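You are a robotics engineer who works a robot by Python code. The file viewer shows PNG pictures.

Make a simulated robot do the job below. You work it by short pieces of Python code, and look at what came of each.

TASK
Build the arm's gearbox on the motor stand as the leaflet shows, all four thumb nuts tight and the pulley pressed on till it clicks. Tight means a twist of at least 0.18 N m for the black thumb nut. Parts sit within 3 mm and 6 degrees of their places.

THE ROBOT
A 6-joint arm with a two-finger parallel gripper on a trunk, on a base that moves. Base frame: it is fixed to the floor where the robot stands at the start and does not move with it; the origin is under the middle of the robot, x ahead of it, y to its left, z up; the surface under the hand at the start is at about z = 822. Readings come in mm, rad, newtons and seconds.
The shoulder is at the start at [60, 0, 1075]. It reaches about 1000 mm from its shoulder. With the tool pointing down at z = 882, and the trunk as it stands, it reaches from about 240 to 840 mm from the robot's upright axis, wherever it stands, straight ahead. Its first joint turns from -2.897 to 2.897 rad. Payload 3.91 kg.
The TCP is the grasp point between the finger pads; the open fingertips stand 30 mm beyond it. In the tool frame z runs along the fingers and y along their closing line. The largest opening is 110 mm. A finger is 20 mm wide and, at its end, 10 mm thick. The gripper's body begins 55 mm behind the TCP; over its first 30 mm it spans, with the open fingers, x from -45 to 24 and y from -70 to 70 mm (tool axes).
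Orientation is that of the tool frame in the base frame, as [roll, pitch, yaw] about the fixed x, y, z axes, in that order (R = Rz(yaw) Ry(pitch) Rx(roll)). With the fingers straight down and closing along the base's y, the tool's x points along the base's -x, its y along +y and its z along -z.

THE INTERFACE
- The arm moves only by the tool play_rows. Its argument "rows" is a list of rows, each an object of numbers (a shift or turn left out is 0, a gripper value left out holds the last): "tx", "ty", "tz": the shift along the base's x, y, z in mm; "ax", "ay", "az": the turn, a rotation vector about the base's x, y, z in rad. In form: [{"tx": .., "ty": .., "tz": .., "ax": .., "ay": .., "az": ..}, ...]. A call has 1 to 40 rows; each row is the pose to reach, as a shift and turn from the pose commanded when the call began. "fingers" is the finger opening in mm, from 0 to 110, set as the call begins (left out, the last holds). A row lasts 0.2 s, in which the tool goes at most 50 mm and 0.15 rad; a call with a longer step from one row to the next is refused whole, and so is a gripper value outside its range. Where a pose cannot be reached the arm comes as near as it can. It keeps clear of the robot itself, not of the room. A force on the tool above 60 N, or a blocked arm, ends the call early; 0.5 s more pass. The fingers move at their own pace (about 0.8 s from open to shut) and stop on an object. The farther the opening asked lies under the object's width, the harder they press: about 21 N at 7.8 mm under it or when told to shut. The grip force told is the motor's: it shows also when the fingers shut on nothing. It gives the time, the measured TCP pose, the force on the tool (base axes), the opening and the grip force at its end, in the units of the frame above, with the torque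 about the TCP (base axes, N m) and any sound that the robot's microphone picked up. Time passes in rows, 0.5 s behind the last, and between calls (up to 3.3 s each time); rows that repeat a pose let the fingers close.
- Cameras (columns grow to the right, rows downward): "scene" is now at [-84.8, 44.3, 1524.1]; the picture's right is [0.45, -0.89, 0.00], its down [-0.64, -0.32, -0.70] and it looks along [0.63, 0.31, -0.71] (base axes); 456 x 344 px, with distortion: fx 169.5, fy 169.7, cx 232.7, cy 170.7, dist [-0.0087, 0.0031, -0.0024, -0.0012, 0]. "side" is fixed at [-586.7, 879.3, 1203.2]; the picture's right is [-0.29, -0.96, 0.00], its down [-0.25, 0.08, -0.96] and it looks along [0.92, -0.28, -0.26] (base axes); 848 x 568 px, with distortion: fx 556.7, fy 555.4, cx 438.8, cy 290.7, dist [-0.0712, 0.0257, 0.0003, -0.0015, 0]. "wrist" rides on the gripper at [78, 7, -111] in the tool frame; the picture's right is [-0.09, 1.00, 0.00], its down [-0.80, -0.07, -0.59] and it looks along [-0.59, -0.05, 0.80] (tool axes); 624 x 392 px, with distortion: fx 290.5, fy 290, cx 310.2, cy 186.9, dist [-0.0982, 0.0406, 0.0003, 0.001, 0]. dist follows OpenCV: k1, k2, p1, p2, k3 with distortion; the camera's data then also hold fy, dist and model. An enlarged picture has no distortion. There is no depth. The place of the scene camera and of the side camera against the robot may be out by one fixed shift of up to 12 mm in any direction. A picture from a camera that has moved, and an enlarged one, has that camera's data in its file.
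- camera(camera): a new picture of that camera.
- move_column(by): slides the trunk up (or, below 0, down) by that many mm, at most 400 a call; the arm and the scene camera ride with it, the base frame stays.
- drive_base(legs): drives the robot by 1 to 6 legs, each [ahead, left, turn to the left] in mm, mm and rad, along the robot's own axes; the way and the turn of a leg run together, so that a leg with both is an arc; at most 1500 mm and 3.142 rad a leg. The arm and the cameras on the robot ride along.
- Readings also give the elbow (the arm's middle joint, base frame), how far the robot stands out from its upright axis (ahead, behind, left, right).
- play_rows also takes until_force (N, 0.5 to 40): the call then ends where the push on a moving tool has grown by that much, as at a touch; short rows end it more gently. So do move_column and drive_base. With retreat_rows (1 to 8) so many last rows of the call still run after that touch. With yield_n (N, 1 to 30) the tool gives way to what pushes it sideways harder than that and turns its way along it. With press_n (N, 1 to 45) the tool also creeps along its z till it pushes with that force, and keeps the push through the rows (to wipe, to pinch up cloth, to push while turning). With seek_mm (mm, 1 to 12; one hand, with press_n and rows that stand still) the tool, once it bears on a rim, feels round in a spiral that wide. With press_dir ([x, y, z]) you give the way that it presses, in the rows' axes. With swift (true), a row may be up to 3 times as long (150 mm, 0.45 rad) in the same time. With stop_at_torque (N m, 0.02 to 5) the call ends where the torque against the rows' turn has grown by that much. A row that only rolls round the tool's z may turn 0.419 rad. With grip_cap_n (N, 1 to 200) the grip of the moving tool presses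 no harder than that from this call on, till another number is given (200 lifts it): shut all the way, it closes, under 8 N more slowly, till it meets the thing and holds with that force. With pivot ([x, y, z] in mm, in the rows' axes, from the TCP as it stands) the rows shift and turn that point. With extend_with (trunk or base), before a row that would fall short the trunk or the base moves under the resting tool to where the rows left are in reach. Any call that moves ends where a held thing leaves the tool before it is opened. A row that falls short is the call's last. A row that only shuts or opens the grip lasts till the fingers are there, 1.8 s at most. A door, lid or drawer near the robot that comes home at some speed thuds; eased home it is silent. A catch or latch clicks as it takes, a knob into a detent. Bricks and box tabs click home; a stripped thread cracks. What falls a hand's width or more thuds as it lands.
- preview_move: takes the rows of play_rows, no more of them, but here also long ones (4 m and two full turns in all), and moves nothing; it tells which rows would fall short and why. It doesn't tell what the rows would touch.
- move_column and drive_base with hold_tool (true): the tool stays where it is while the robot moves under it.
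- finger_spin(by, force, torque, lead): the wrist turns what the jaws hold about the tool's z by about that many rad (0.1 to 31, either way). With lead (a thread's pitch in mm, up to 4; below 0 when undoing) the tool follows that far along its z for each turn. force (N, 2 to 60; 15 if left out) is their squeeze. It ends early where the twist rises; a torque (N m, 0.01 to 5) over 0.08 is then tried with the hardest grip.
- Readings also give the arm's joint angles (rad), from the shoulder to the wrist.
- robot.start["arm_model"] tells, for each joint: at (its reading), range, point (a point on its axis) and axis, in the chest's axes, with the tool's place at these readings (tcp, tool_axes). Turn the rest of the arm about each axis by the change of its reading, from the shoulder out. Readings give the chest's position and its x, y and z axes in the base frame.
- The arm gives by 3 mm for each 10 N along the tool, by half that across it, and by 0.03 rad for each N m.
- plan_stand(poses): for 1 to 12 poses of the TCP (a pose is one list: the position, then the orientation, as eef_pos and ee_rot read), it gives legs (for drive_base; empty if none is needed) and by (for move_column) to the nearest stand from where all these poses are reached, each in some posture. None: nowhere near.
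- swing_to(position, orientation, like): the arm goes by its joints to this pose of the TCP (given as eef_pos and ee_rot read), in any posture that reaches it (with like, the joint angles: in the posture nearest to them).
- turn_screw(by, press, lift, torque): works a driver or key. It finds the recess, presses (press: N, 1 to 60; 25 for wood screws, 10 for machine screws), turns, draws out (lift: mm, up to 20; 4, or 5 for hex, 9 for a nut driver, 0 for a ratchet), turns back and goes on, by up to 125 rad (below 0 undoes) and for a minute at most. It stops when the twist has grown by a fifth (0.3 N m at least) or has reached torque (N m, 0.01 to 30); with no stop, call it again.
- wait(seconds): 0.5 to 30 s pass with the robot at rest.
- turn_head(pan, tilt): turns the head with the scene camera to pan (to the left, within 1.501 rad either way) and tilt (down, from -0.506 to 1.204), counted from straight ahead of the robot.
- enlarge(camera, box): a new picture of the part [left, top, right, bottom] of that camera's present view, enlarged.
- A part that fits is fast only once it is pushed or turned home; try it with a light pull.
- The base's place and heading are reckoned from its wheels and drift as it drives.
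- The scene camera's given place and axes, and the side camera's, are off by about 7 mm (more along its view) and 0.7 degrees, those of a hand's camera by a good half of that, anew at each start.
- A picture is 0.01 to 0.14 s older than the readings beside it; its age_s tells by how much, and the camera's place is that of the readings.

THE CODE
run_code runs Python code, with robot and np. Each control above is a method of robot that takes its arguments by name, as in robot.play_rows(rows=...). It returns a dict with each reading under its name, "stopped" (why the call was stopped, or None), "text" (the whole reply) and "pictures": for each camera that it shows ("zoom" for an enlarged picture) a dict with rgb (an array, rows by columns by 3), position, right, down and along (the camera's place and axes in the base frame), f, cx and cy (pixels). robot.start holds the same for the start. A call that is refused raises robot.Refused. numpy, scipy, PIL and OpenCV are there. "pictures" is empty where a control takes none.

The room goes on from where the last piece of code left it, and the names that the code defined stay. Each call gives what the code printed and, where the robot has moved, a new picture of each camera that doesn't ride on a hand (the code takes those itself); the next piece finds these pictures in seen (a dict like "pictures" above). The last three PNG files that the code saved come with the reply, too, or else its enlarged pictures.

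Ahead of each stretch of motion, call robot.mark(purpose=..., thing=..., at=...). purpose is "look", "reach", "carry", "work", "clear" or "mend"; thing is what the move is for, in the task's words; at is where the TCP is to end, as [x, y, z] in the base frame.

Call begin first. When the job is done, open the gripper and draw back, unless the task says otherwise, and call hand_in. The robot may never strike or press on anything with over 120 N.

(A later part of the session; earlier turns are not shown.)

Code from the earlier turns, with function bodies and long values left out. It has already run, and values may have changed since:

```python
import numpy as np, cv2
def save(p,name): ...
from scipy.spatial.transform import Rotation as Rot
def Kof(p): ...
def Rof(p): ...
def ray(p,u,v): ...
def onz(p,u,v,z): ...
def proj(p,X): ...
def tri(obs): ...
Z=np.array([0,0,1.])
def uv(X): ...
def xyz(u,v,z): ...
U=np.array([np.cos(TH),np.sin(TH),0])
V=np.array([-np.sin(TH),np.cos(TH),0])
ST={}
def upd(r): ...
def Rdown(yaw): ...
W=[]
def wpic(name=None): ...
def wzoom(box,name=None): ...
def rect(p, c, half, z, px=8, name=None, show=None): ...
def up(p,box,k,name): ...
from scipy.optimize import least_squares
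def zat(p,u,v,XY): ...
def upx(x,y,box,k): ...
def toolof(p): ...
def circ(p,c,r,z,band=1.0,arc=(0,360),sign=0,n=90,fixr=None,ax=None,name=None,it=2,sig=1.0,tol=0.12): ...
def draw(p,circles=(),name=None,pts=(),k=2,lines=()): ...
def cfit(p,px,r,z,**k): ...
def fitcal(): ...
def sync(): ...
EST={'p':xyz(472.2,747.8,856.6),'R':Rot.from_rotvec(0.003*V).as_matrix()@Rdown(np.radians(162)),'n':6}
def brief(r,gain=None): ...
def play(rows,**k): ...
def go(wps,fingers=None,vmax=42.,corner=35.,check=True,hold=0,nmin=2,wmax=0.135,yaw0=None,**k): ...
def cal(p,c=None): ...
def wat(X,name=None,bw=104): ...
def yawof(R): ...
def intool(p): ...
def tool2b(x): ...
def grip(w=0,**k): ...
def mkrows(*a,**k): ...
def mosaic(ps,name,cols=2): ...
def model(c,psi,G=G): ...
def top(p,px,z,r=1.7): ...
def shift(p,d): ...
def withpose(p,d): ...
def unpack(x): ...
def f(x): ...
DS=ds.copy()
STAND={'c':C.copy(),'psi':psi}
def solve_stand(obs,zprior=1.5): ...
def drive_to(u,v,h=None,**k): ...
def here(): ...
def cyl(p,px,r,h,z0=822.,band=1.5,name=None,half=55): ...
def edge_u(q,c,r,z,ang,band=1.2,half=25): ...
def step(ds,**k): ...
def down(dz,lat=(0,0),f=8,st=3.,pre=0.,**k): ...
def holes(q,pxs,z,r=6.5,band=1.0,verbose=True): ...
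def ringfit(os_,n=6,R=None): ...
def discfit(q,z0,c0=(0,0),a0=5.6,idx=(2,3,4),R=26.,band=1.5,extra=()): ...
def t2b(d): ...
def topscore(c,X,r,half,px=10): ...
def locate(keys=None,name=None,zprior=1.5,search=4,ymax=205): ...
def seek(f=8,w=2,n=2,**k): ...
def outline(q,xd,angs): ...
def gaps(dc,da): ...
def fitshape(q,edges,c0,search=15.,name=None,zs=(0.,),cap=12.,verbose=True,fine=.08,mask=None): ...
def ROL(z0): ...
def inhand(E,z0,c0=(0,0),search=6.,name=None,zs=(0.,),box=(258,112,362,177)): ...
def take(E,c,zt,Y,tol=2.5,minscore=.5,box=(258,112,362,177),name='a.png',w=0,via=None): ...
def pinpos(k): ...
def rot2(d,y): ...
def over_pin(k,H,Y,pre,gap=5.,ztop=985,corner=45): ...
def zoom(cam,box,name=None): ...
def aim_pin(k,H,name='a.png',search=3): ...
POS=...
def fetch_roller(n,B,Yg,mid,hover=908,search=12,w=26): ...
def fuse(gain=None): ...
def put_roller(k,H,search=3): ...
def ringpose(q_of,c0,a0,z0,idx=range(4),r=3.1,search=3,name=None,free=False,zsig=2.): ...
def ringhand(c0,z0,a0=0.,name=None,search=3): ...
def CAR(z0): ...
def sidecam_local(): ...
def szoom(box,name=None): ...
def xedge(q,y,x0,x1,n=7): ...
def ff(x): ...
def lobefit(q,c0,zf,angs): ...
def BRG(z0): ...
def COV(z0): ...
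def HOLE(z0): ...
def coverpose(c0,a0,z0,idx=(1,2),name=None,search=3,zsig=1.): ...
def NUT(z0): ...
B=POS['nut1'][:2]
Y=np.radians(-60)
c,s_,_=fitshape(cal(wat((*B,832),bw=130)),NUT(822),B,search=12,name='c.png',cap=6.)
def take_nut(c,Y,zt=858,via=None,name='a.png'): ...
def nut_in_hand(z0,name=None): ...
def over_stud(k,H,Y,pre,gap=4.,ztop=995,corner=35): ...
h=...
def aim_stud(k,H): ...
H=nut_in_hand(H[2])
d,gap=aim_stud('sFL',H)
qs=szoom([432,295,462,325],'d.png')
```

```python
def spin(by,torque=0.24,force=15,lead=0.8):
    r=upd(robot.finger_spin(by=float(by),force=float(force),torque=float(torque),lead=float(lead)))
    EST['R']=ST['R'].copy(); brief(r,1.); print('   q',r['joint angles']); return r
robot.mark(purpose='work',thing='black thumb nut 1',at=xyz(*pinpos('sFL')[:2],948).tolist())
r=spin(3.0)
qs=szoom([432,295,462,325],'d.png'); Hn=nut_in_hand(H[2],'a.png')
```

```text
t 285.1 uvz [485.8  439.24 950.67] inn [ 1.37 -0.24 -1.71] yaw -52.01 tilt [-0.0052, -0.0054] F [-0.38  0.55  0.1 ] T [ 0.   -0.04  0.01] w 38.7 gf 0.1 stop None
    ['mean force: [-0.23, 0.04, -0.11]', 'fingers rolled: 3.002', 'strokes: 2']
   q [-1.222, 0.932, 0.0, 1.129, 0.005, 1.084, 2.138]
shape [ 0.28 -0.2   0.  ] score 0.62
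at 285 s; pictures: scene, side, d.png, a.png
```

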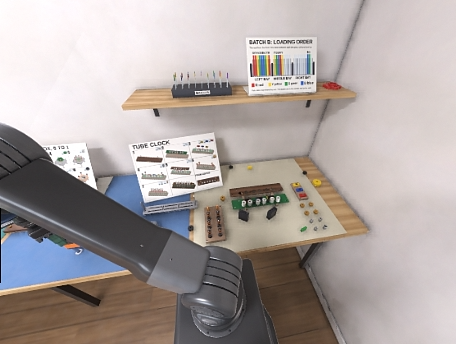

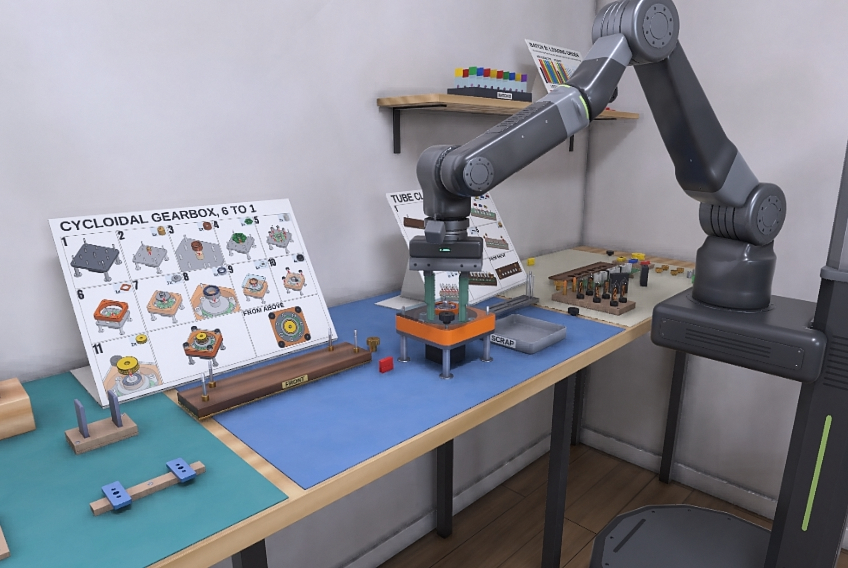

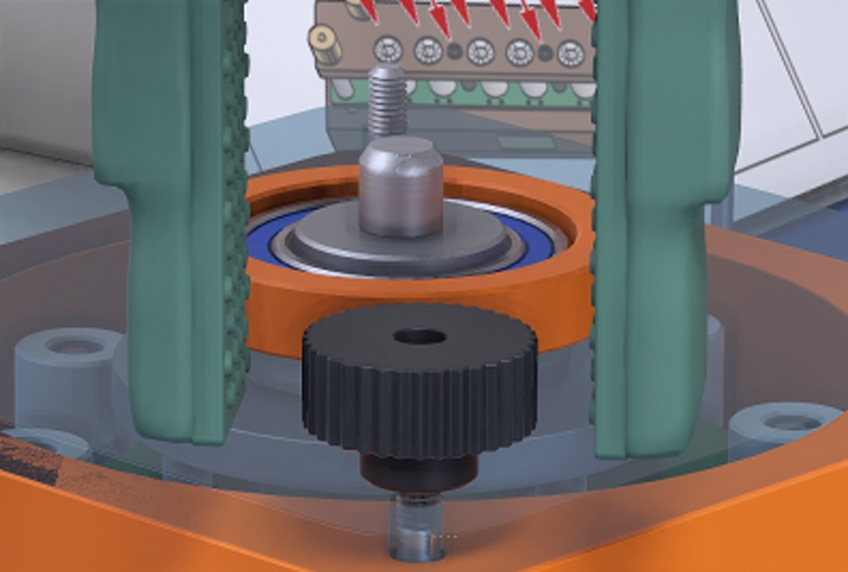

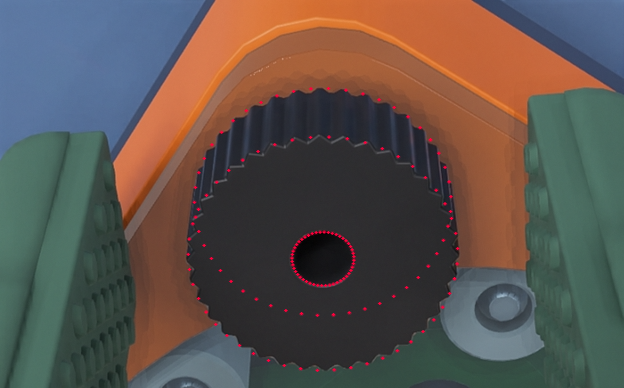

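```python
r=spin(31)
qs=szoom([432,295,462,325],'d.png'); Hn=nut_in_hand(H[2],'a.png')
```

```text
t 353.2 uvz [486.56 439.76 951.22] inn [0.76 0.52 0.54] yaw -82.08 tilt [-0.0094, 0.0064] F [-0.06 -0.53  1.4 ] T [-0.02  0.02 -0.02] w 38.7 gf 0.0 stop None
    ['mean force: [-0.18, 0.11, -0.11]', 'fingers rolled: 19.373', 'strokes: 7']
   q [-1.22, 0.932, 0.0, 1.131, 0.014, 1.075, 2.656]
shape [-0.36 -0.2   0.  ] score 0.54
at 353 s; pictures: scene, side, d.png, a.png
```

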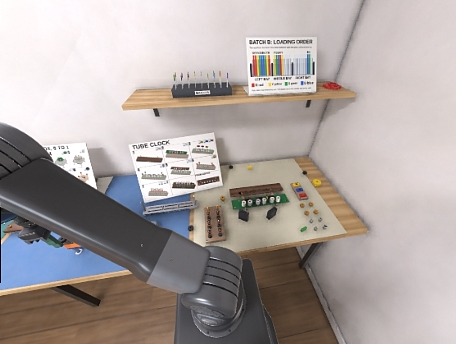

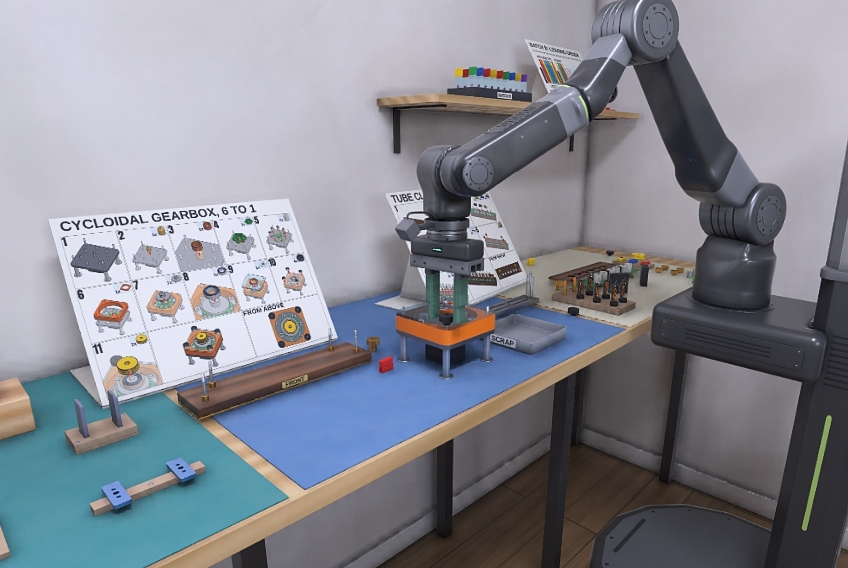

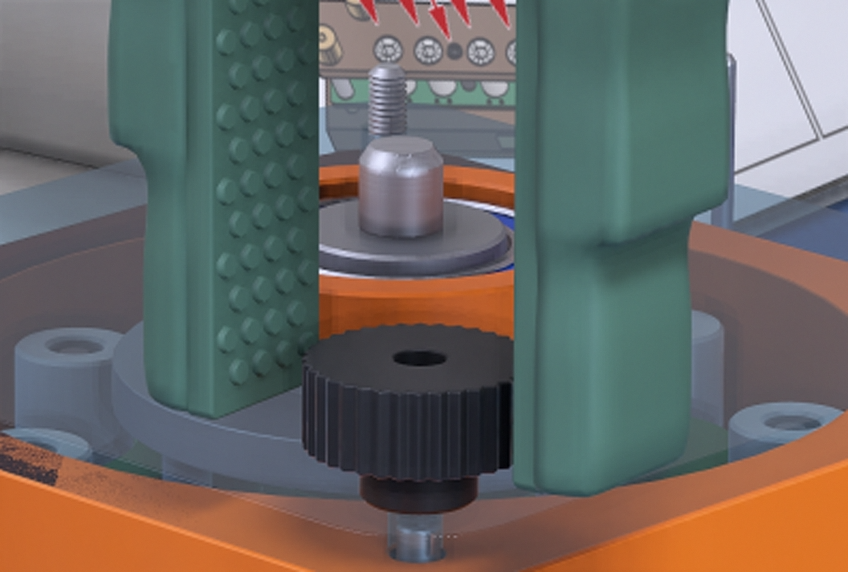

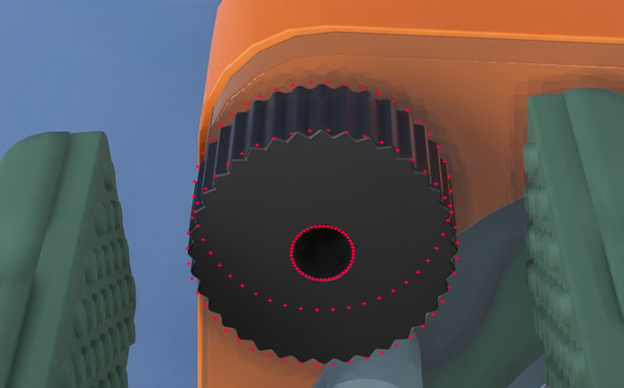

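```python
r=spin(31); print(r['text'])
qs=szoom([432,295,462,325],'d.png'); Hn=nut_in_hand(H[2],'a.png')
```

```text
t 386.6 uvz [486.63 439.82 950.43] inn [ 0.07  0.06 -0.79] yaw 27.6 tilt [-0.0123, -0.0019] F [ 0.77  0.15 -0.5 ] T [ 0.06  0.06 -0.03] w 38.4 gf 0.1 stop the twist at the wrist rose to the torque asked for
    ['mean force: [-0.2, -0.26, 0.02]', 'fingers rolled: 4.189', 'strokes: 4', 'stopped: the twist at the wrist rose to the torque asked for']
   q [-1.218, 0.934, 0.0, 1.126, 0.014, 1.084, 0.74]
time: 386.6
eef_pos: [218.0, 619.5, 949.8]
ee_rot: [3.138, -0.012, -2.163]
wrist_force: [0.6, 0.5, -0.5]
mean force: [-0.2, -0.26, 0.02]
torque: [0.02, 0.08, -0.03]
width: 38.4
finger_force: 0.1
joint angles: [-1.218, 0.934, 0.0, 1.126, 0.014, 1.084, 0.74]
elbow: [203.2, 317.9, 1371.0]
trunk travel left (down, up): [-490.0, 50.0]
robot x, y, heading: [197.7, -25.6, 0.506]
stands out: [378.0, 280.0, 628.0, 280.0]
chest position: [197.5, -21.8, 1075.5]
chest axes: [[0.8741, 0.4857, -0.0004], [-0.4857, 0.8741, -0.0021], [-0.0007, 0.002, 1.0]]
head pan, tilt: [-0.148, 0.723]
fingers rolled: 4.189
strokes: 4
stopped: the twist at the wrist rose to the torque asked for
shape [-1.8  0.2  0. ] score 0.59
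at 387 s; pictures: scene, side, d.png, a.png
```

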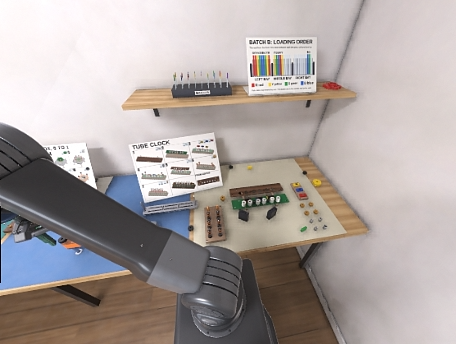

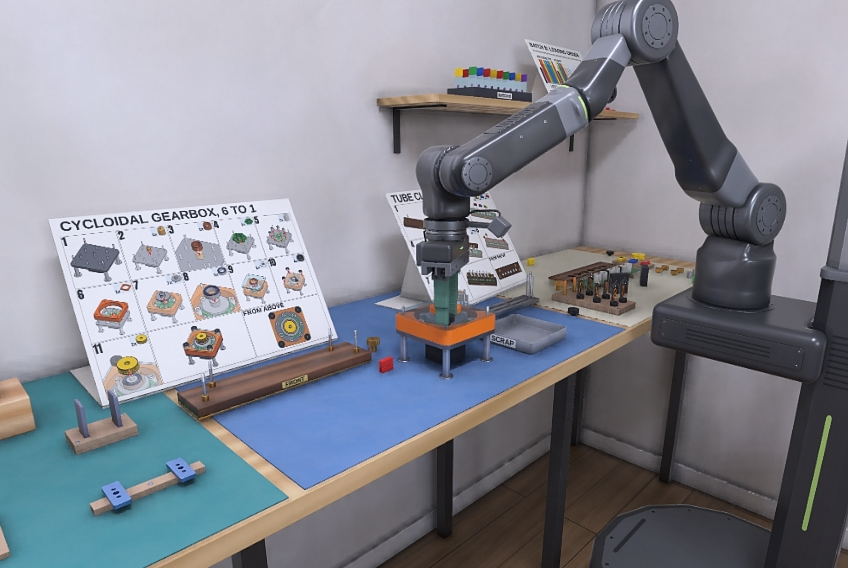

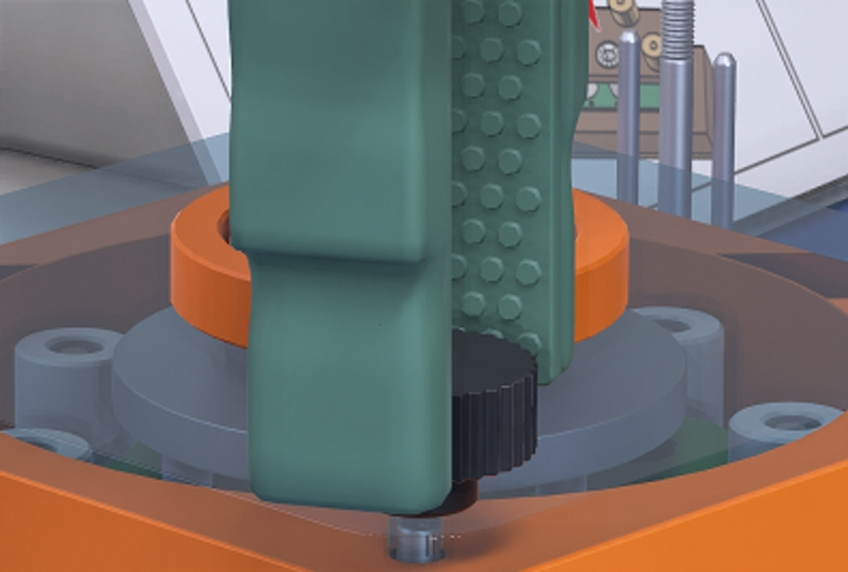

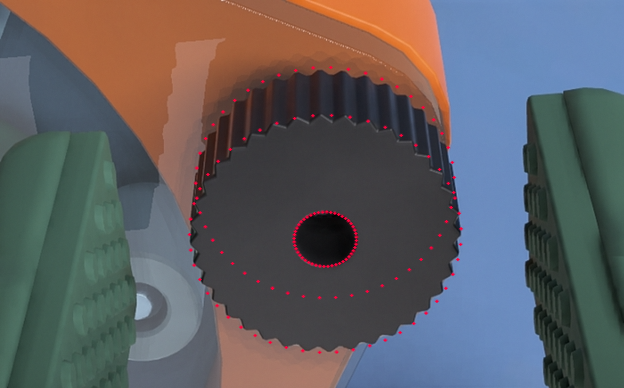

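```python
def meanT(n=3):
    T_=[upd(robot.wait(seconds=0.5))['torque'][2] for _ in range(n)]; return float(np.mean(T_))
k0=szoom([432,305,462,325]); 
r=grip(0); t0=r['torque'][2]
r=step([(0,0,0,-0.012*(i+1)) for i in range(12)],stop_at_torque=0.24); print(r['text'])
t1=meanT(3); print('twist held',t1,'start',t0)
k1=szoom([432,305,462,325]); mosaic([k0,k1],'a.png')
```

```text
t 387.4 uvz [486.69 439.91 950.52] inn [0.12 0.19 0.19] yaw 27.61 tilt [-0.0121, -0.002] F [-0.53  0.29  0.4 ] T [0.07 0.05 0.01] w 24.4 gf 22.0 stop None
    ['mean force: [-0.11, 0.25, 0.26]']
t 388.5 uvz [487.24 440.11 950.33] inn [ 0.56  0.2  -0.19] yaw 26.62 tilt [-0.0107, 0.0019] F [-1.32  0.72  0.6 ] T [0.   0.01 0.03] w 24.4 gf 20.7 stop stopped in row 3: the torque grew by the amount asked; the commanded pose is now the measured one
    ['stopped in row 3: the torque grew by the amount asked; the commanded pose is now the measured one']
time: 388.5
eef_pos: [218.0, 619.6, 950.0]
ee_rot: [3.136, -0.01, -2.181]
wrist_force: [-1.5, 0.0, 0.6]
torque: [0.0, 0.01, 0.03]
width: 24.4
finger_force: 20.7
joint angles: [-1.218, 0.934, 0.0, 1.127, 0.014, 1.082, 0.757]
elbow: [203.2, 317.9, 1371.0]
joints allow a turn about the tool's z of: [2.269, -3.665]
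trunk travel left (down, up): [-490.0, 50.0]
robot x, y, heading: [197.7, -25.6, 0.506]
stands out: [378.0, 280.0, 628.0, 280.0]
chest position: [197.4, -21.7, 1075.5]
chest axes: [[0.8741, 0.4857, -0.0003], [-0.4857, 0.8741, -0.0022], [-0.0008, 0.002, 1.0]]
head pan, tilt: [-0.148, 0.723]
stopped in row 3: the torque grew by the amount asked; the commanded pose is now the measured one
twist held 0.01 start 0.01
at 390 s; pictures: scene, side, a.png
```

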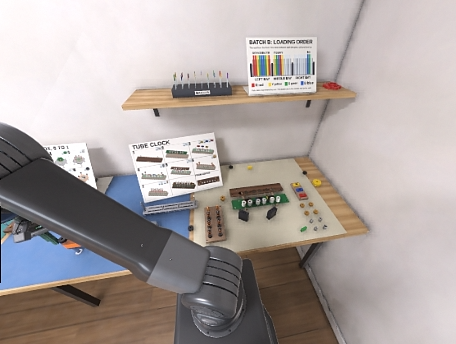

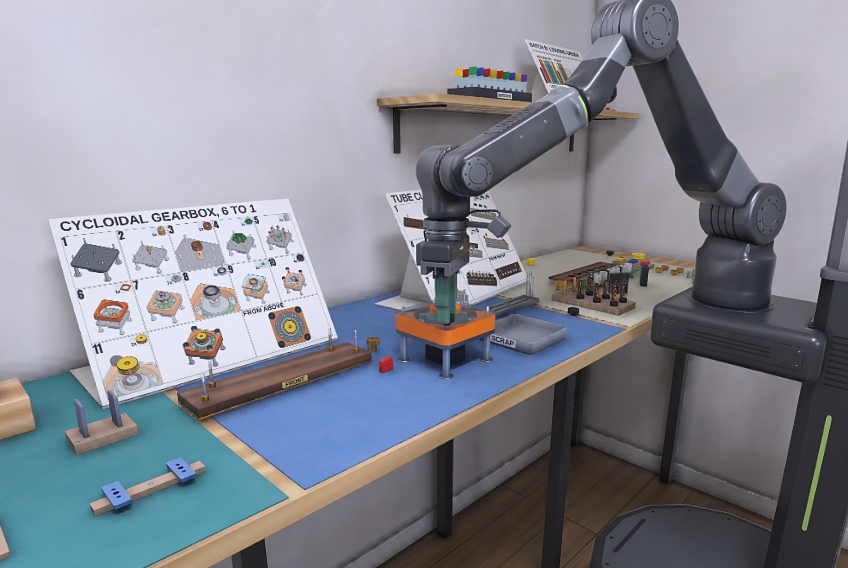

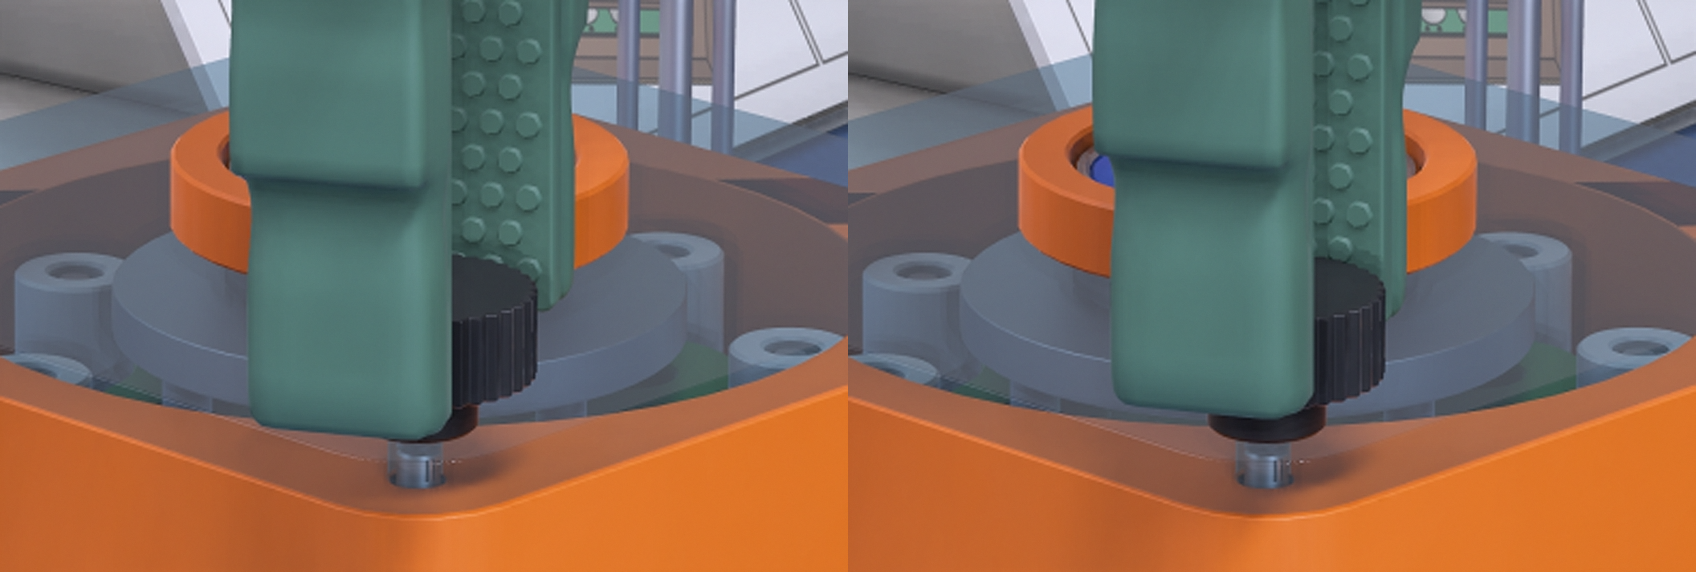

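```python
def findW(X,full=True,tol=6): return [p for p in W if np.linalg.norm(uv(p['tp'])-X)<tol and (('dist' in p)==full)]
pa=cal(findW(np.array([798,-312,936]))[0]); pb_=cal(findW(np.array([583,6,999]))[0])
up(pa,(420,60,624,260),4,'a.png'); up(pb_,(290,70,624,260),3,'b.png')
print('bottom right',uv(onz(pa,475,93,824)),'bottom left',uv(onz(pb_,558,97,824)),'on bottom edge',uv(onz(pb_,313,215,824)),uv(onz(pa,620,100,824)))
print('foot edge',uv(onz(pa,428,208,824)))
zl=shift(zoom('side',[470,170,545,285],'c.png'),DS)
```

```text
bottom right [ 769.89 -180.81  824.  ] bottom left [711.41 236.27 824.  ] on bottom edge [753.02 -71.99 824.  ] [752.27 -54.99 824.  ]
foot edge [ 894.54 -169.09  824.  ]
at 390 s; pictures: a.png, b.png, c.png
```

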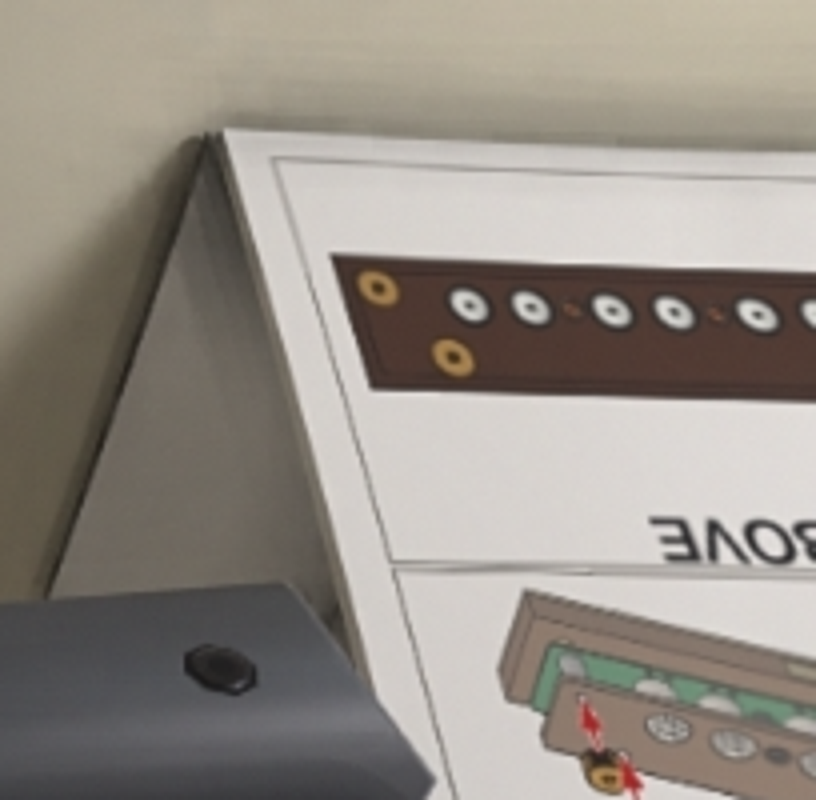

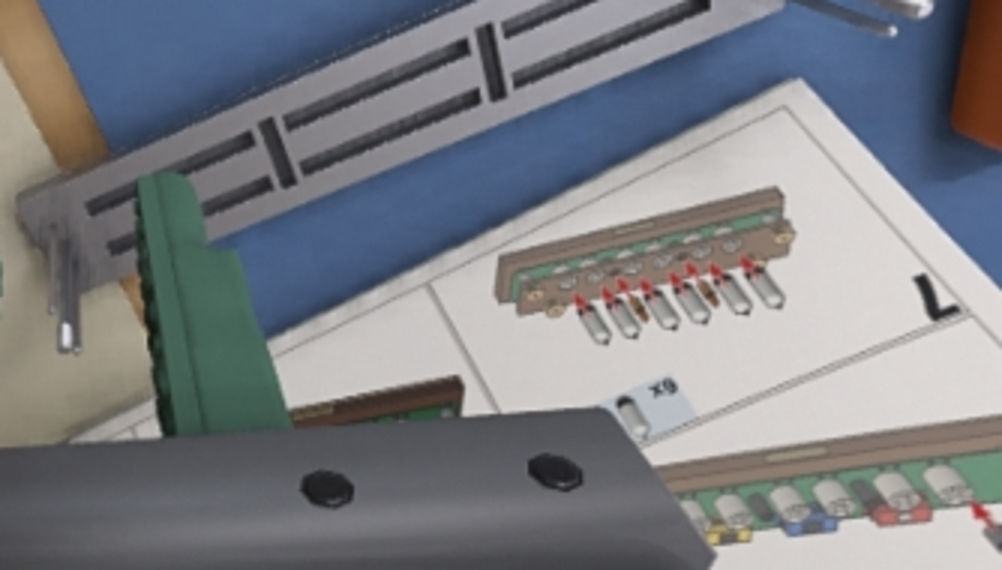

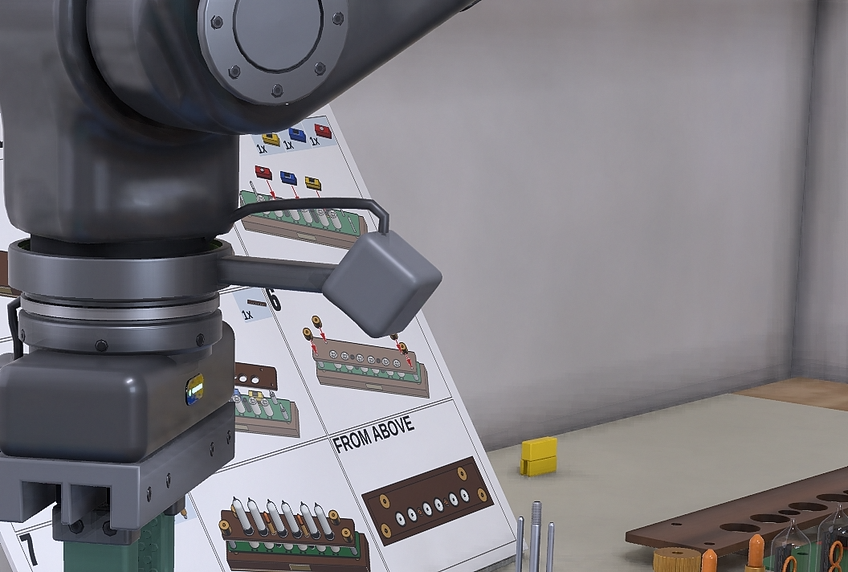

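```python
AM=robot.start['arm_model']; JI=[0,1,3,4,5,6]
def fk(q):
    Ts=[];T=np.eye(4)
    for j,qq in zip(JI,q):
        a=np.array(AM['axis'][j]);pt=np.array(AM['point'][j]);R=Rot.from_rotvec(a/np.linalg.norm(a)*(qq-AM['at'][j])).as_matrix();M=np.eye(4);M[:3,:3]=R;M[:3,3]=pt-R@pt;T=T@M;Ts.append(T)
    T0=np.eye(4);T0[:3,:3]=np.array(AM['tool_axes']).T;T0[:3,3]=AM['tcp'];return Ts,T@T0
def chest(base=None):
    C=np.eye(4)
    if base is None: C[:3,:3]=np.array(ST['r']['chest axes']).T; C[:3,3]=ST['r']['chest position']
    else: C[:3,:3]=Rot.from_euler('z',ST['base'][2]).as_matrix(); C[:3,3]=xyz(base[0],base[1],1075)
    return C
def ik(p,R,C,q0=(0,1.1,.8,0,1.2,0)):
    def ff(q):
        T=C@fk(q)[1]; return np.r_[T[:3,3]-p,200*Rot.from_matrix(T[:3,:3]@R.T).as_rotvec()]
    s=least_squares(ff,q0); return s.x,np.linalg.norm(s.fun)
def cylpts(a,b,r,n=6):
    a=np.array(a,float);b=np.array(b,float);d=(b-a)/np.linalg.norm(b-a);e=np.cross(d,[.3,.5,.8]);e/=np.linalg.norm(e);f_=np.cross(d,e);t=np.linspace(0,2*np.pi,16,endpoint=False)
    return np.vstack([a+(b-a)*s+r*(np.outer(np.cos(t),e)+np.outer(np.sin(t),f_)) for s in np.linspace(0,1,n)])
def boxpts(x,y,z): return np.array([[a,b,c] for a in np.linspace(*x,4) for b in np.linspace(*y,7) for c in np.linspace(*z,3)])
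w0=np.array(AM['point'][5]);a5=np.array(AM['axis'][5]);a4=np.array(AM['axis'][4]);up_=np.cross(a4,a5)
FORE=np.vstack([cylpts(w0+26*a5,w0+104*a5,41)]+[[w0+65*a5-s*a4+i*36*a5+j*38*up_ for s in np.linspace(0,260,14) for i in(-1,0,1) for j in(-1,0,1)]])
HAND=np.vstack([cylpts((0,0,-100),(0,0,-245),42),boxpts((-24,24),(-70,70),(-100,-55)),boxpts((-45,-24),(-22,22),(-100,-55)),cylpts((88,-12,-122),(88,26,-122),24,3),boxpts((-10,10),(-34,34),(-55,30))])
def armpts(q,C):
    Ts,T=fk(q); A=C@Ts[3]; B_=C@T; X=np.vstack([FORE@A[:3,:3].T+A[:3,3],HAND@B_[:3,:3].T+B_[:3,3]]); return X@np.array([U,V,Z]).T
def rectdist(X,o,e1,e2):
    o,e1,e2=map(lambda t:np.array(t,float),(o,e1,e2)); d=X-o; s=np.clip(d@e1/(e1@e1),0,1); t=np.clip(d@e2/(e2@e2),0,1); return np.linalg.norm(d-np.outer(s,e1)-np.outer(t,e2),axis=1).min()
def clear(q,C):
    X=armpts(q,C); return dict(leaflet=round(rectdist(X,(770,-181,824),(-59,417,0),(124,17.5,268)),1),wall=round(966-X[:,0].max(),1),side=round(X[:,1].min()+800,1),shelf=round(rectdist(X,(754,190,1278),(200,0,0),(0,-950,0)),1))
def leanR(yaw,lean): return Rdown(yaw)@Rot.from_euler('y',-lean).as_matrix()
N4=np.array([921.,-249,833])
print(uv(leanR(0,.2)[:,2]))
for yw in (0,15,25,35,45):
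    for ln in (12,18,24,30):
        R=leanR(np.radians(yw),np.radians(ln)); p_=xyz(*N4)-24.4*R[:,2]; q,e=ik(p_,R,chest()); q2,e2=ik(p_+xyz(-10,-5,50),R,chest())
        print(yw,ln,round(e,1),clear(q,chest()),clear(q2,chest()),np.round(q,2))
```

```text
[ 0.2   0.   -0.98]
0 12 0.0 {'leaflet': np.float64(0.9), 'wall': np.float64(17.5), 'side': np.float64(481.0), 'shelf': np.float64(81.7)} {'leaflet': np.float64(1.5), 'wall': np.float64(27.5), 'side': np.float64(476.0), 'shelf': np.float64(54.1)} [ 0.12  1.18  0.93  0.03  0.83 -0.13]
0 18 0.0 {'leaflet': np.float64(1.1), 'wall': np.float64(26.7), 'side': np.float64(481.0), 'shelf': np.float64(82.9)} {'leaflet': np.float64(0.2), 'wall': np.float64(36.7), 'side': np.float64(476.0), 'shelf': np.float64(57.2)} [ 0.12  1.15  1.02  0.06  0.66 -0.15]
0 24 0.0 {'leaflet': np.float64(1.6), 'wall': np.float64(33.6), 'side': np.float64(481.0), 'shelf': np.float64(86.6)} {'leaflet': np.float64(14.8), 'wall': np.float64(43.6), 'side': np.float64(476.0), 'shelf': np.float64(63.1)} [ 0.13  1.12  1.11  0.1   0.5  -0.19]
0 30 0.0 {'leaflet': np.float64(0.1), 'wall': np.float64(33.5), 'side': np.float64(481.0), 'shelf': np.float64(90.2)} {'leaflet': np.float64(13.4), 'wall': np.float64(43.5), 'side': np.float64(476.0), 'shelf': np.float64(68.8)} [ 0.13  1.11  1.17  0.18  0.35 -0.27]
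15 12 0.0 {'leaflet': np.float64(0.8), 'wall': np.float64(12.7), 'side': np.float64(470.6), 'shelf': np.float64(78.1)} {'leaflet': np.float64(5.3), 'wall': np.float64(22.7), 'side': np.float64(465.6), 'shelf': np.float64(50.1)} [ 0.14  1.19  0.9   0.1   0.87 -0.45]
15 18 0.0 {'leaflet': np.float64(3.3), 'wall': np.float64(21.7), 'side': np.float64(467.5), 'shelf': np.float64(76.1)} {'leaflet': np.float64(8.2), 'wall': np.float64(31.7), 'side': np.float64(462.5), 'shelf': np.float64(49.5)} [ 0.15  1.15  0.98  0.18  0.73 -0.52]
15 24 0.0 {'leaflet': np.float64(4.1), 'wall': np.float64(25.2), 'side': np.float64(464.6), 'shelf': np.float64(76.5)} {'leaflet': np.float64(21.2), 'wall': np.float64(35.2), 'side': np.float64(459.6), 'shelf': np.float64(51.5)} [ 0.17  1.13  1.04  0.3   0.6  -0.63]
15 30 0.0 {'leaflet': np.float64(12.1), 'wall': np.float64(25.1), 'side': np.float64(461.9), 'shelf': np.float64(77.0)} {'leaflet': np.float64(27.7), 'wall': np.float64(35.1), 'side': np.float64(456.9), 'shelf': np.float64(53.7)} [ 0.19  1.12  1.09  0.46  0.5  -0.8 ]
25 12 0.0 {'leaflet': np.float64(6.5), 'wall': np.float64(9.1), 'side': np.float64(466.7), 'shelf': np.float64(76.6)} {'leaflet': np.float64(5.3), 'wall': np.float64(19.1), 'side': np.float64(461.7), 'shelf': np.float64(48.4)} [ 0.15  1.19  0.87  0.15  0.9  -0.65]
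25 18 0.0 {'leaflet': np.float64(5.8), 'wall': np.float64(17.0), 'side': np.float64(461.7), 'shelf': np.float64(73.4)} {'leaflet': np.float64(16.8), 'wall': np.float64(27.0), 'side': np.float64(456.7), 'shelf': np.float64(45.9)} [ 0.17  1.17  0.94  0.25  0.79 -0.75]
25 24 0.0 {'leaflet': np.float64(14.1), 'wall': np.float64(20.3), 'side': np.float64(456.9), 'shelf': np.float64(73.1)} {'leaflet': np.float64(32.2), 'wall': np.float64(30.3), 'side': np.float64(451.9), 'shelf': np.float64(47.4)} [ 0.19  1.15  0.99  0.38  0.69 -0.88]
25 30 0.0 {'leaflet': np.float64(29.6), 'wall': np.float64(20.2), 'side': np.float64(452.5), 'shelf': np.float64(74.4)} {'leaflet': np.float64(34.2), 'wall': np.float64(30.2), 'side': np.float64(447.5), 'shelf': np.float64(49.2)} [ 0.22  1.13  1.03  0.55  0.62 -1.04]
35 12 0.0 {'leaflet': np.float64(2.0), 'wall': np.float64(-0.9), 'side': np.float64(460.7), 'shelf': np.float64(76.0)} {'leaflet': np.float64(9.8), 'wall': np.float64(9.1), 'side': np.float64(455.7), 'shelf': np.float64(46.6)} [ 0.16  1.2   0.84  0.18  0.95 -0.85]
35 18 0.0 {'leaflet': np.float64(12.2), 'wall': np.float64(6.3), 'side': np.float64(453.5), 'shelf': np.float64(72.1)} {'leaflet': np.float64(25.6), 'wall': np.float64(16.3), 'side': np.float64(448.5), 'shelf': np.float64(43.8)} [ 0.18  1.18  0.89  0.29  0.86 -0.95]
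35 24 0.0 {'leaflet': np.float64(27.7), 'wall': np.float64(13.3), 'side': np.float64(447.2), 'shelf': np.float64(71.6)} {'leaflet': np.float64(38.7), 'wall': np.float64(23.3), 'side': np.float64(442.2), 'shelf': np.float64(44.2)} [ 0.21  1.17  0.94  0.43  0.79 -1.08]
35 30 0.0 {'leaflet': np.float64(46.0), 'wall': np.float64(16.1), 'side': np.float64(433.7), 'shelf': np.float64(74.1)} {'leaflet': np.float64(40.7), 'wall': np.float64(26.1), 'side': np.float64(428.7), 'shelf': np.float64(47.4)} [ 0.25  1.16  0.97  0.59  0.74 -1.23]
45 12 0.0 {'leaflet': np.float64(6.7), 'wall': np.float64(-9.4), 'side': np.float64(443.3), 'shelf': np.float64(76.1)} {'leaflet': np.float64(16.2), 'wall': np.float64(0.6), 'side': np.float64(438.3), 'shelf': np.float64(45.6)} [ 0.17  1.22  0.81  0.2   1.   -1.04]
45 18 0.0 {'leaflet': np.float64(22.4), 'wall': np.float64(-3.3), 'side': np.float64(434.4), 'shelf': np.float64(72.4)} {'leaflet': np.float64(33.3), 'wall': np.float64(6.7), 'side': np.float64(429.4), 'shelf': np.float64(43.5)} [ 0.2   1.2   0.84  0.32  0.94 -1.14]
45 24 0.0 {'leaflet': np.float64(40.6), 'wall': np.float64(2.8), 'side': np.float64(426.6), 'shelf': np.float64(71.9)} {'leaflet': np.float64(43.9), 'wall': np.float64(12.8), 'side': np.float64(421.6), 'shelf': np.float64(43.0)} [ 0.23  1.19  0.87  0.46  0.9  -1.26]
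45 30 0.0 {'leaflet': np.float64(54.7), 'wall': np.float64(8.9), 'side': np.float64(416.6), 'shelf': np.float64(74.9)} {'leaflet': np.float64(47.8), 'wall': np.float64(18.9), 'side': np.float64(411.6), 'shelf': np.float64(46.5)} [ 0.27  1.19  0.9   0.6   0.87 -1.39]
at 390 s; pictures: none, as the robot has not moved
```

```python
for base in [(165,-220),(165,-290)]:
  C=chest(base)
  for yw in (15,22,30):
    for ln in (20,25,30):
        R=leanR(np.radians(yw),np.radians(ln)); p_=xyz(*N4)-24.4*R[:,2]; q,e=ik(p_,R,C); q2,e2=ik(p_+xyz(-15,-8,45),R,C)
        print(base,yw,ln,round(e,1),{k:float(v) for k,v in clear(q,C).items()},[float(v) for v in clear(q2,C).values()],np.round(q,2))
```

```text
(165, -220) 15 20 0.0 {'leaflet': 5.9, 'wall': 24.7, 'side': 466.5, 'shelf': 80.7} [19.9, 39.7, 458.5, 59.4] [-0.02  1.11  1.09  0.14  0.6  -0.34]
(165, -220) 15 25 0.0 {'leaflet': 4.7, 'wall': 25.2, 'side': 464.1, 'shelf': 81.5} [28.6, 40.2, 456.1, 62.1] [-0.01  1.1   1.15  0.22  0.48 -0.42]
(165, -220) 15 30 0.0 {'leaflet': 11.9, 'wall': 25.1, 'side': 461.9, 'shelf': 81.6} [30.3, 40.1, 453.9, 64.3] [ 0.    1.09  1.19  0.35  0.38 -0.55]
(165, -220) 22 20 0.0 {'leaflet': 2.2, 'wall': 21.8, 'side': 461.7, 'shelf': 76.1} [23.4, 36.8, 453.7, 54.3] [-0.    1.12  1.07  0.21  0.64 -0.52]
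(165, -220) 22 25 0.0 {'leaflet': 13.1, 'wall': 21.7, 'side': 458.3, 'shelf': 75.4} [33.7, 36.7, 450.3, 55.2] [ 0.01  1.1   1.11  0.32  0.54 -0.63]
(165, -220) 22 30 0.0 {'leaflet': 23.3, 'wall': 21.6, 'side': 455.0, 'shelf': 74.9} [34.0, 36.6, 447.0, 56.4] [ 0.03  1.09  1.15  0.46  0.45 -0.78]
(165, -220) 30 20 0.0 {'leaflet': 13.1, 'wall': 14.0, 'side': 457.8, 'shelf': 72.1} [29.8, 29.0, 449.8, 49.9] [ 0.02  1.13  1.03  0.27  0.7  -0.72]
(165, -220) 30 25 0.0 {'leaflet': 22.6, 'wall': 18.1, 'side': 453.2, 'shelf': 70.7} [37.6, 33.1, 445.2, 49.5] [ 0.04  1.11  1.07  0.39  0.61 -0.84]
(165, -220) 30 30 0.0 {'leaflet': 36.0, 'wall': 18.1, 'side': 443.6, 'shelf': 70.5} [39.7, 33.1, 435.6, 50.6] [ 0.06  1.1   1.11  0.55  0.55 -0.99]
(165, -290) 15 20 0.0 {'leaflet': 0.5, 'wall': 24.7, 'side': 466.5, 'shelf': 89.4} [29.0, 39.7, 458.5, 68.6] [-0.13  1.11  1.11  0.08  0.58 -0.18]
(165, -290) 15 25 0.0 {'leaflet': 7.6, 'wall': 25.2, 'side': 464.1, 'shelf': 92.6} [28.6, 40.2, 456.1, 73.9] [-0.13  1.1   1.17  0.12  0.45 -0.23]
(165, -290) 15 30 0.0 {'leaflet': 16.5, 'wall': 25.1, 'side': 461.9, 'shelf': 94.6} [30.3, 40.1, 453.9, 78.2] [-0.12  1.09  1.22  0.21  0.32 -0.31]
(165, -290) 22 20 0.0 {'leaflet': 2.3, 'wall': 21.8, 'side': 461.7, 'shelf': 83.3} [28.5, 36.8, 453.7, 61.7] [-0.11  1.12  1.08  0.15  0.61 -0.37]
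(165, -290) 22 25 0.0 {'leaflet': 11.5, 'wall': 21.7, 'side': 458.3, 'shelf': 83.6} [33.7, 36.7, 450.3, 64.1] [-0.1   1.1   1.14  0.24  0.49 -0.46]
(165, -290) 22 30 0.0 {'leaflet': 22.3, 'wall': 21.6, 'side': 455.0, 'shelf': 82.9} [34.0, 36.6, 447.0, 65.6] [-0.09  1.09  1.18  0.37  0.39 -0.59]
(165, -290) 30 20 0.0 {'leaflet': 12.0, 'wall': 14.0, 'side': 457.8, 'shelf': 77.5} [31.2, 29.0, 449.8, 55.2] [-0.1   1.12  1.05  0.23  0.66 -0.58]
(165, -290) 30 25 0.0 {'leaflet': 22.4, 'wall': 18.1, 'side': 453.2, 'shelf': 76.1} [37.6, 33.1, 445.2, 55.5] [-0.08  1.11  1.1   0.34  0.56 -0.69]
(165, -290) 30 30 0.0 {'leaflet': 34.4, 'wall': 18.1, 'side': 443.6, 'shelf': 74.7} [39.7, 33.1, 435.6, 55.8] [-0.06  1.1   1.14  0.49  0.48 -0.84]
at 390 s; pictures: none, as the robot has not moved
```

```python
def tiltv(yaw,lean): return -lean*Rdown(yaw)[:,1]
def pathclear(wps,C=None,**k):
    rows=mkrows(wps,**k); C=chest() if C is None else C; q=np.array(ST['r']['joint angles'])[JI]; out=[]
    for r_ in rows:
        p_=ST['p']+[r_['tx'],r_['ty'],r_['tz']]; R=Rot.from_rotvec([r_['ax'],r_['ay'],r_['az']]).as_matrix()@ST['R']; q,e=ik(p_,R,C,q); out.append(list(clear(q,C).values())+[e,q[4]])
    out=np.array(out); print(len(rows),'min leaflet, wall, side, shelf',out[:,:4].min(0),'ik',out[:,4].max().round(2),'min wrist bend',out[:,5].min().round(2)); return out
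Y=np.radians(30); LN=np.radians(28); TV=tiltv(Y,LN); RL=leanR(Y,LN)
def tcp4(n): return uv(xyz(*n)-24.8*RL[:,2])
G4=tcp4(N4); h=here(); y0=yawof(ST['R'])
wps=[((h[0],h[1],1000),y0),((600,-230,1000),Y,TV*.6),((790,-320,960),Y,TV),(G4+[-16,-10,48],Y,TV)]
o=pathclear(wps,corner=50); print(o[-10:])
```

```text
27 min leaflet, wall, side, shelf [ 40.2  34.2 393.9  42.4] ik 0.0 min wrist bend 0.55
[[190.7  316.6  490.9  128.5    0.     0.65]
 [173.4  287.   462.9  102.2    0.     0.67]
 [148.3  251.8  443.4   78.5    0.     0.69]
 [123.9  216.2  424.2   60.3    0.     0.71]
 [108.3  178.1  404.6   51.2    0.     0.74]
 [ 97.2  138.4  393.9   44.3    0.     0.76]
 [ 85.9  101.2  402.3   42.4    0.     0.75]
 [ 55.9   67.7  419.8   44.8    0.     0.74]
 [ 41.6   45.4  431.5   46.9    0.     0.74]
 [ 40.2   34.2  437.4   48.4    0.     0.74]]
at 390 s; pictures: none, as the robot has not moved
```

```python
robot.mark(purpose='clear',thing='black thumb nut 1',at=xyz(*here()[:2],1000).tolist())
grip(40)
robot.mark(purpose='reach',thing='black thumb nut 2',at=xyz(*G4).tolist())
r=go(wps,corner=50)
p=wpic('a.png'); c,s_,_=fitshape(cal(wat((*N4[:2],832),bw=130)),NUT(822),N4,search=15,name='c.png',cap=6.)
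pf=cal(p); print(ST['r']['stands out'])
```

```text
t 390.8 uvz [487.45 440.09 950.49] inn [ 0.41 -0.04  0.32] yaw 26.67 tilt [-0.0112, 0.0014] F [ 0.32  0.17 -0.2 ] T [ 0.01  0.03 -0.01] w 40.3 gf 0.0 stop None
    ['mean force: [-0.5, -0.24, -0.68]']
t 397.3 uvz [ 894.73 -264.62  902.57] inn [-0.56  0.6  -0.99] yaw 30.01 tilt [0.4062, 0.2349] F [0.27 0.08 0.9 ] T [ 0.02  0.01 -0.02] w 40.3 gf 0.1 stop None
shape [ 920.56 -251.76    0.  ] score 0.57
[764.0, 280.0, 280.0, 280.0]
at 397 s; pictures: scene, side, a.png, c.png
```

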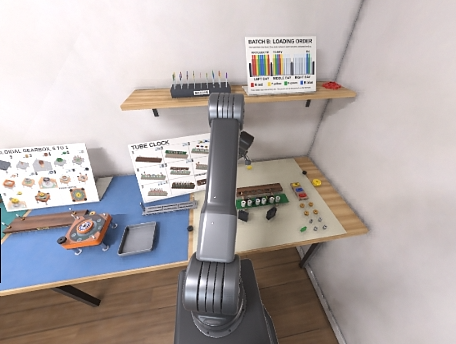

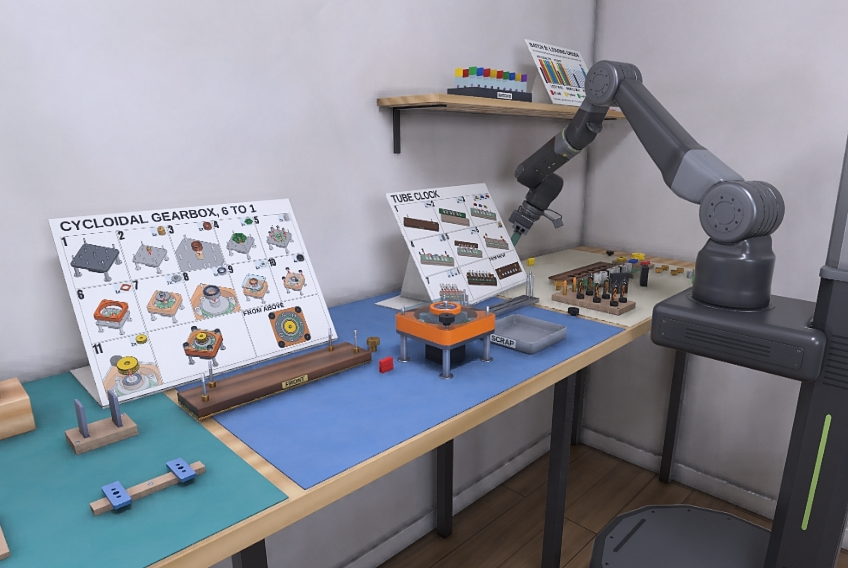

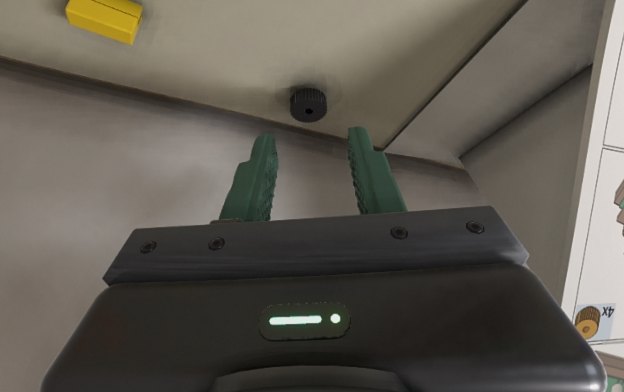

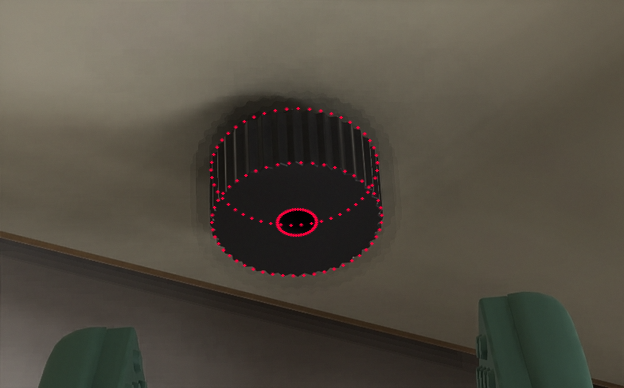

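```python
import inspect
print(here(), yawof(ST['R']), c, Y, LN, TV)
print(tcp4((c[0],c[1],833)))
p=wpic('w0.png')
```

```text
[ 894.73 -264.62  902.57] 0.5238174191739371 [ 920.56 -251.76    0.  ] 0.5235987755982988 0.4886921905584123 [ 0.42 -0.26 -0.  ]
[ 910.48 -257.58  854.9 ]
at 397 s; pictures: w0.png
```

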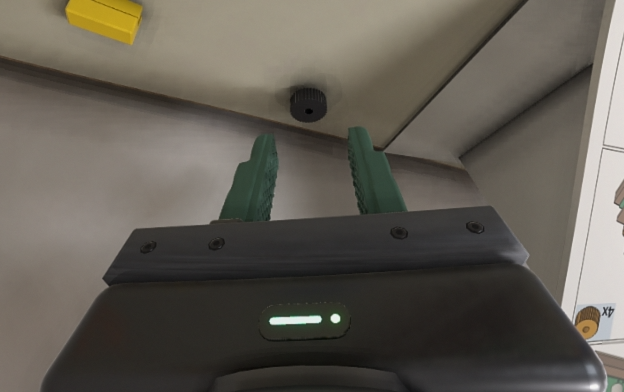

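```python
G=np.array(tcp4((c[0],c[1],833)))
ax=np.array([np.sin(LN)*np.cos(Y),np.sin(LN)*np.sin(Y),-np.cos(LN)])
robot.mark(purpose='reach',thing='black thumb nut 2',at=[float(x) for x in xyz(*G)])
r=go([(G-25*ax,Y,TV),(G+np.array([0,0,1.0]),Y,TV)],vmax=20,corner=10,until_force=8)
print(here(),G)
q=cal(wat((c[0],c[1],833),'a.png'))
print(fitshape(q,NUT(822),(c[0],c[1]),search=8,name='b.png',cap=6.))
```

```text
t 399.7 uvz [ 910.42 -257.78  855.85] inn [-0.22 -0.81 -0.21] yaw 30.02 tilt [0.4062, 0.2351] F [ 0.19  0.35 -0.9 ] T [-0.02  0.02 -0.01] w 40.3 gf 0.0 stop None
[ 910.42 -257.78  855.85] [ 910.48 -257.58  854.9 ]
shape [ 918.48 -252.32    0.  ] score 0.59
(array([ 918.48, -252.32,    0.  ]), np.float64(0.5870073335763166), array([[[157, 150, 130],
        [151, 145, 126],
        [146, 139, 120],
        ...,
        [131, 122, 104],
        [131, 123, 105],
        [134, 125, 107]],

       [[148, 141, 121],
        [141, 135, 116],
        [142, 135, 116],
        ...,
        [135, 127, 108],
        [137, 129, 110],
        [138, 129, 111]],

       [[145, 138, 118],
        [139, 132, 113],
        [140, 132, 113],
        ...,
        [135, 128, 109],
        [137, 129, 110],
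        [140, 132, 113]],

       ...,

       [[ 70,  92,  76],
        [ 68,  91,  74],
        [ 68,  91,  73],
        ...,
        [ 73,  99,  81],
        [ 73,  99,  80],
        [ 72,  99,  80]],

       [[ 68,  91,  74],
        [ 70,  93,  76],
        [ 69,  92,  74],
        ...,
        [ 72,  98,  80],
        [ 72,  99,  80],
        [ 73, 101,  81]],

       [[ 70,  91,  75],
        [ 69,  91,  74],
        [ 68,  91,  73],
        ...,
        [ 71,  98,  80],
        [ 72,  98,  81],
        [ 71,  99,  81]]], shape=(388, 624, 3), dtype=uint8))
at 400 s; pictures: scene, side, a.png, b.png
```

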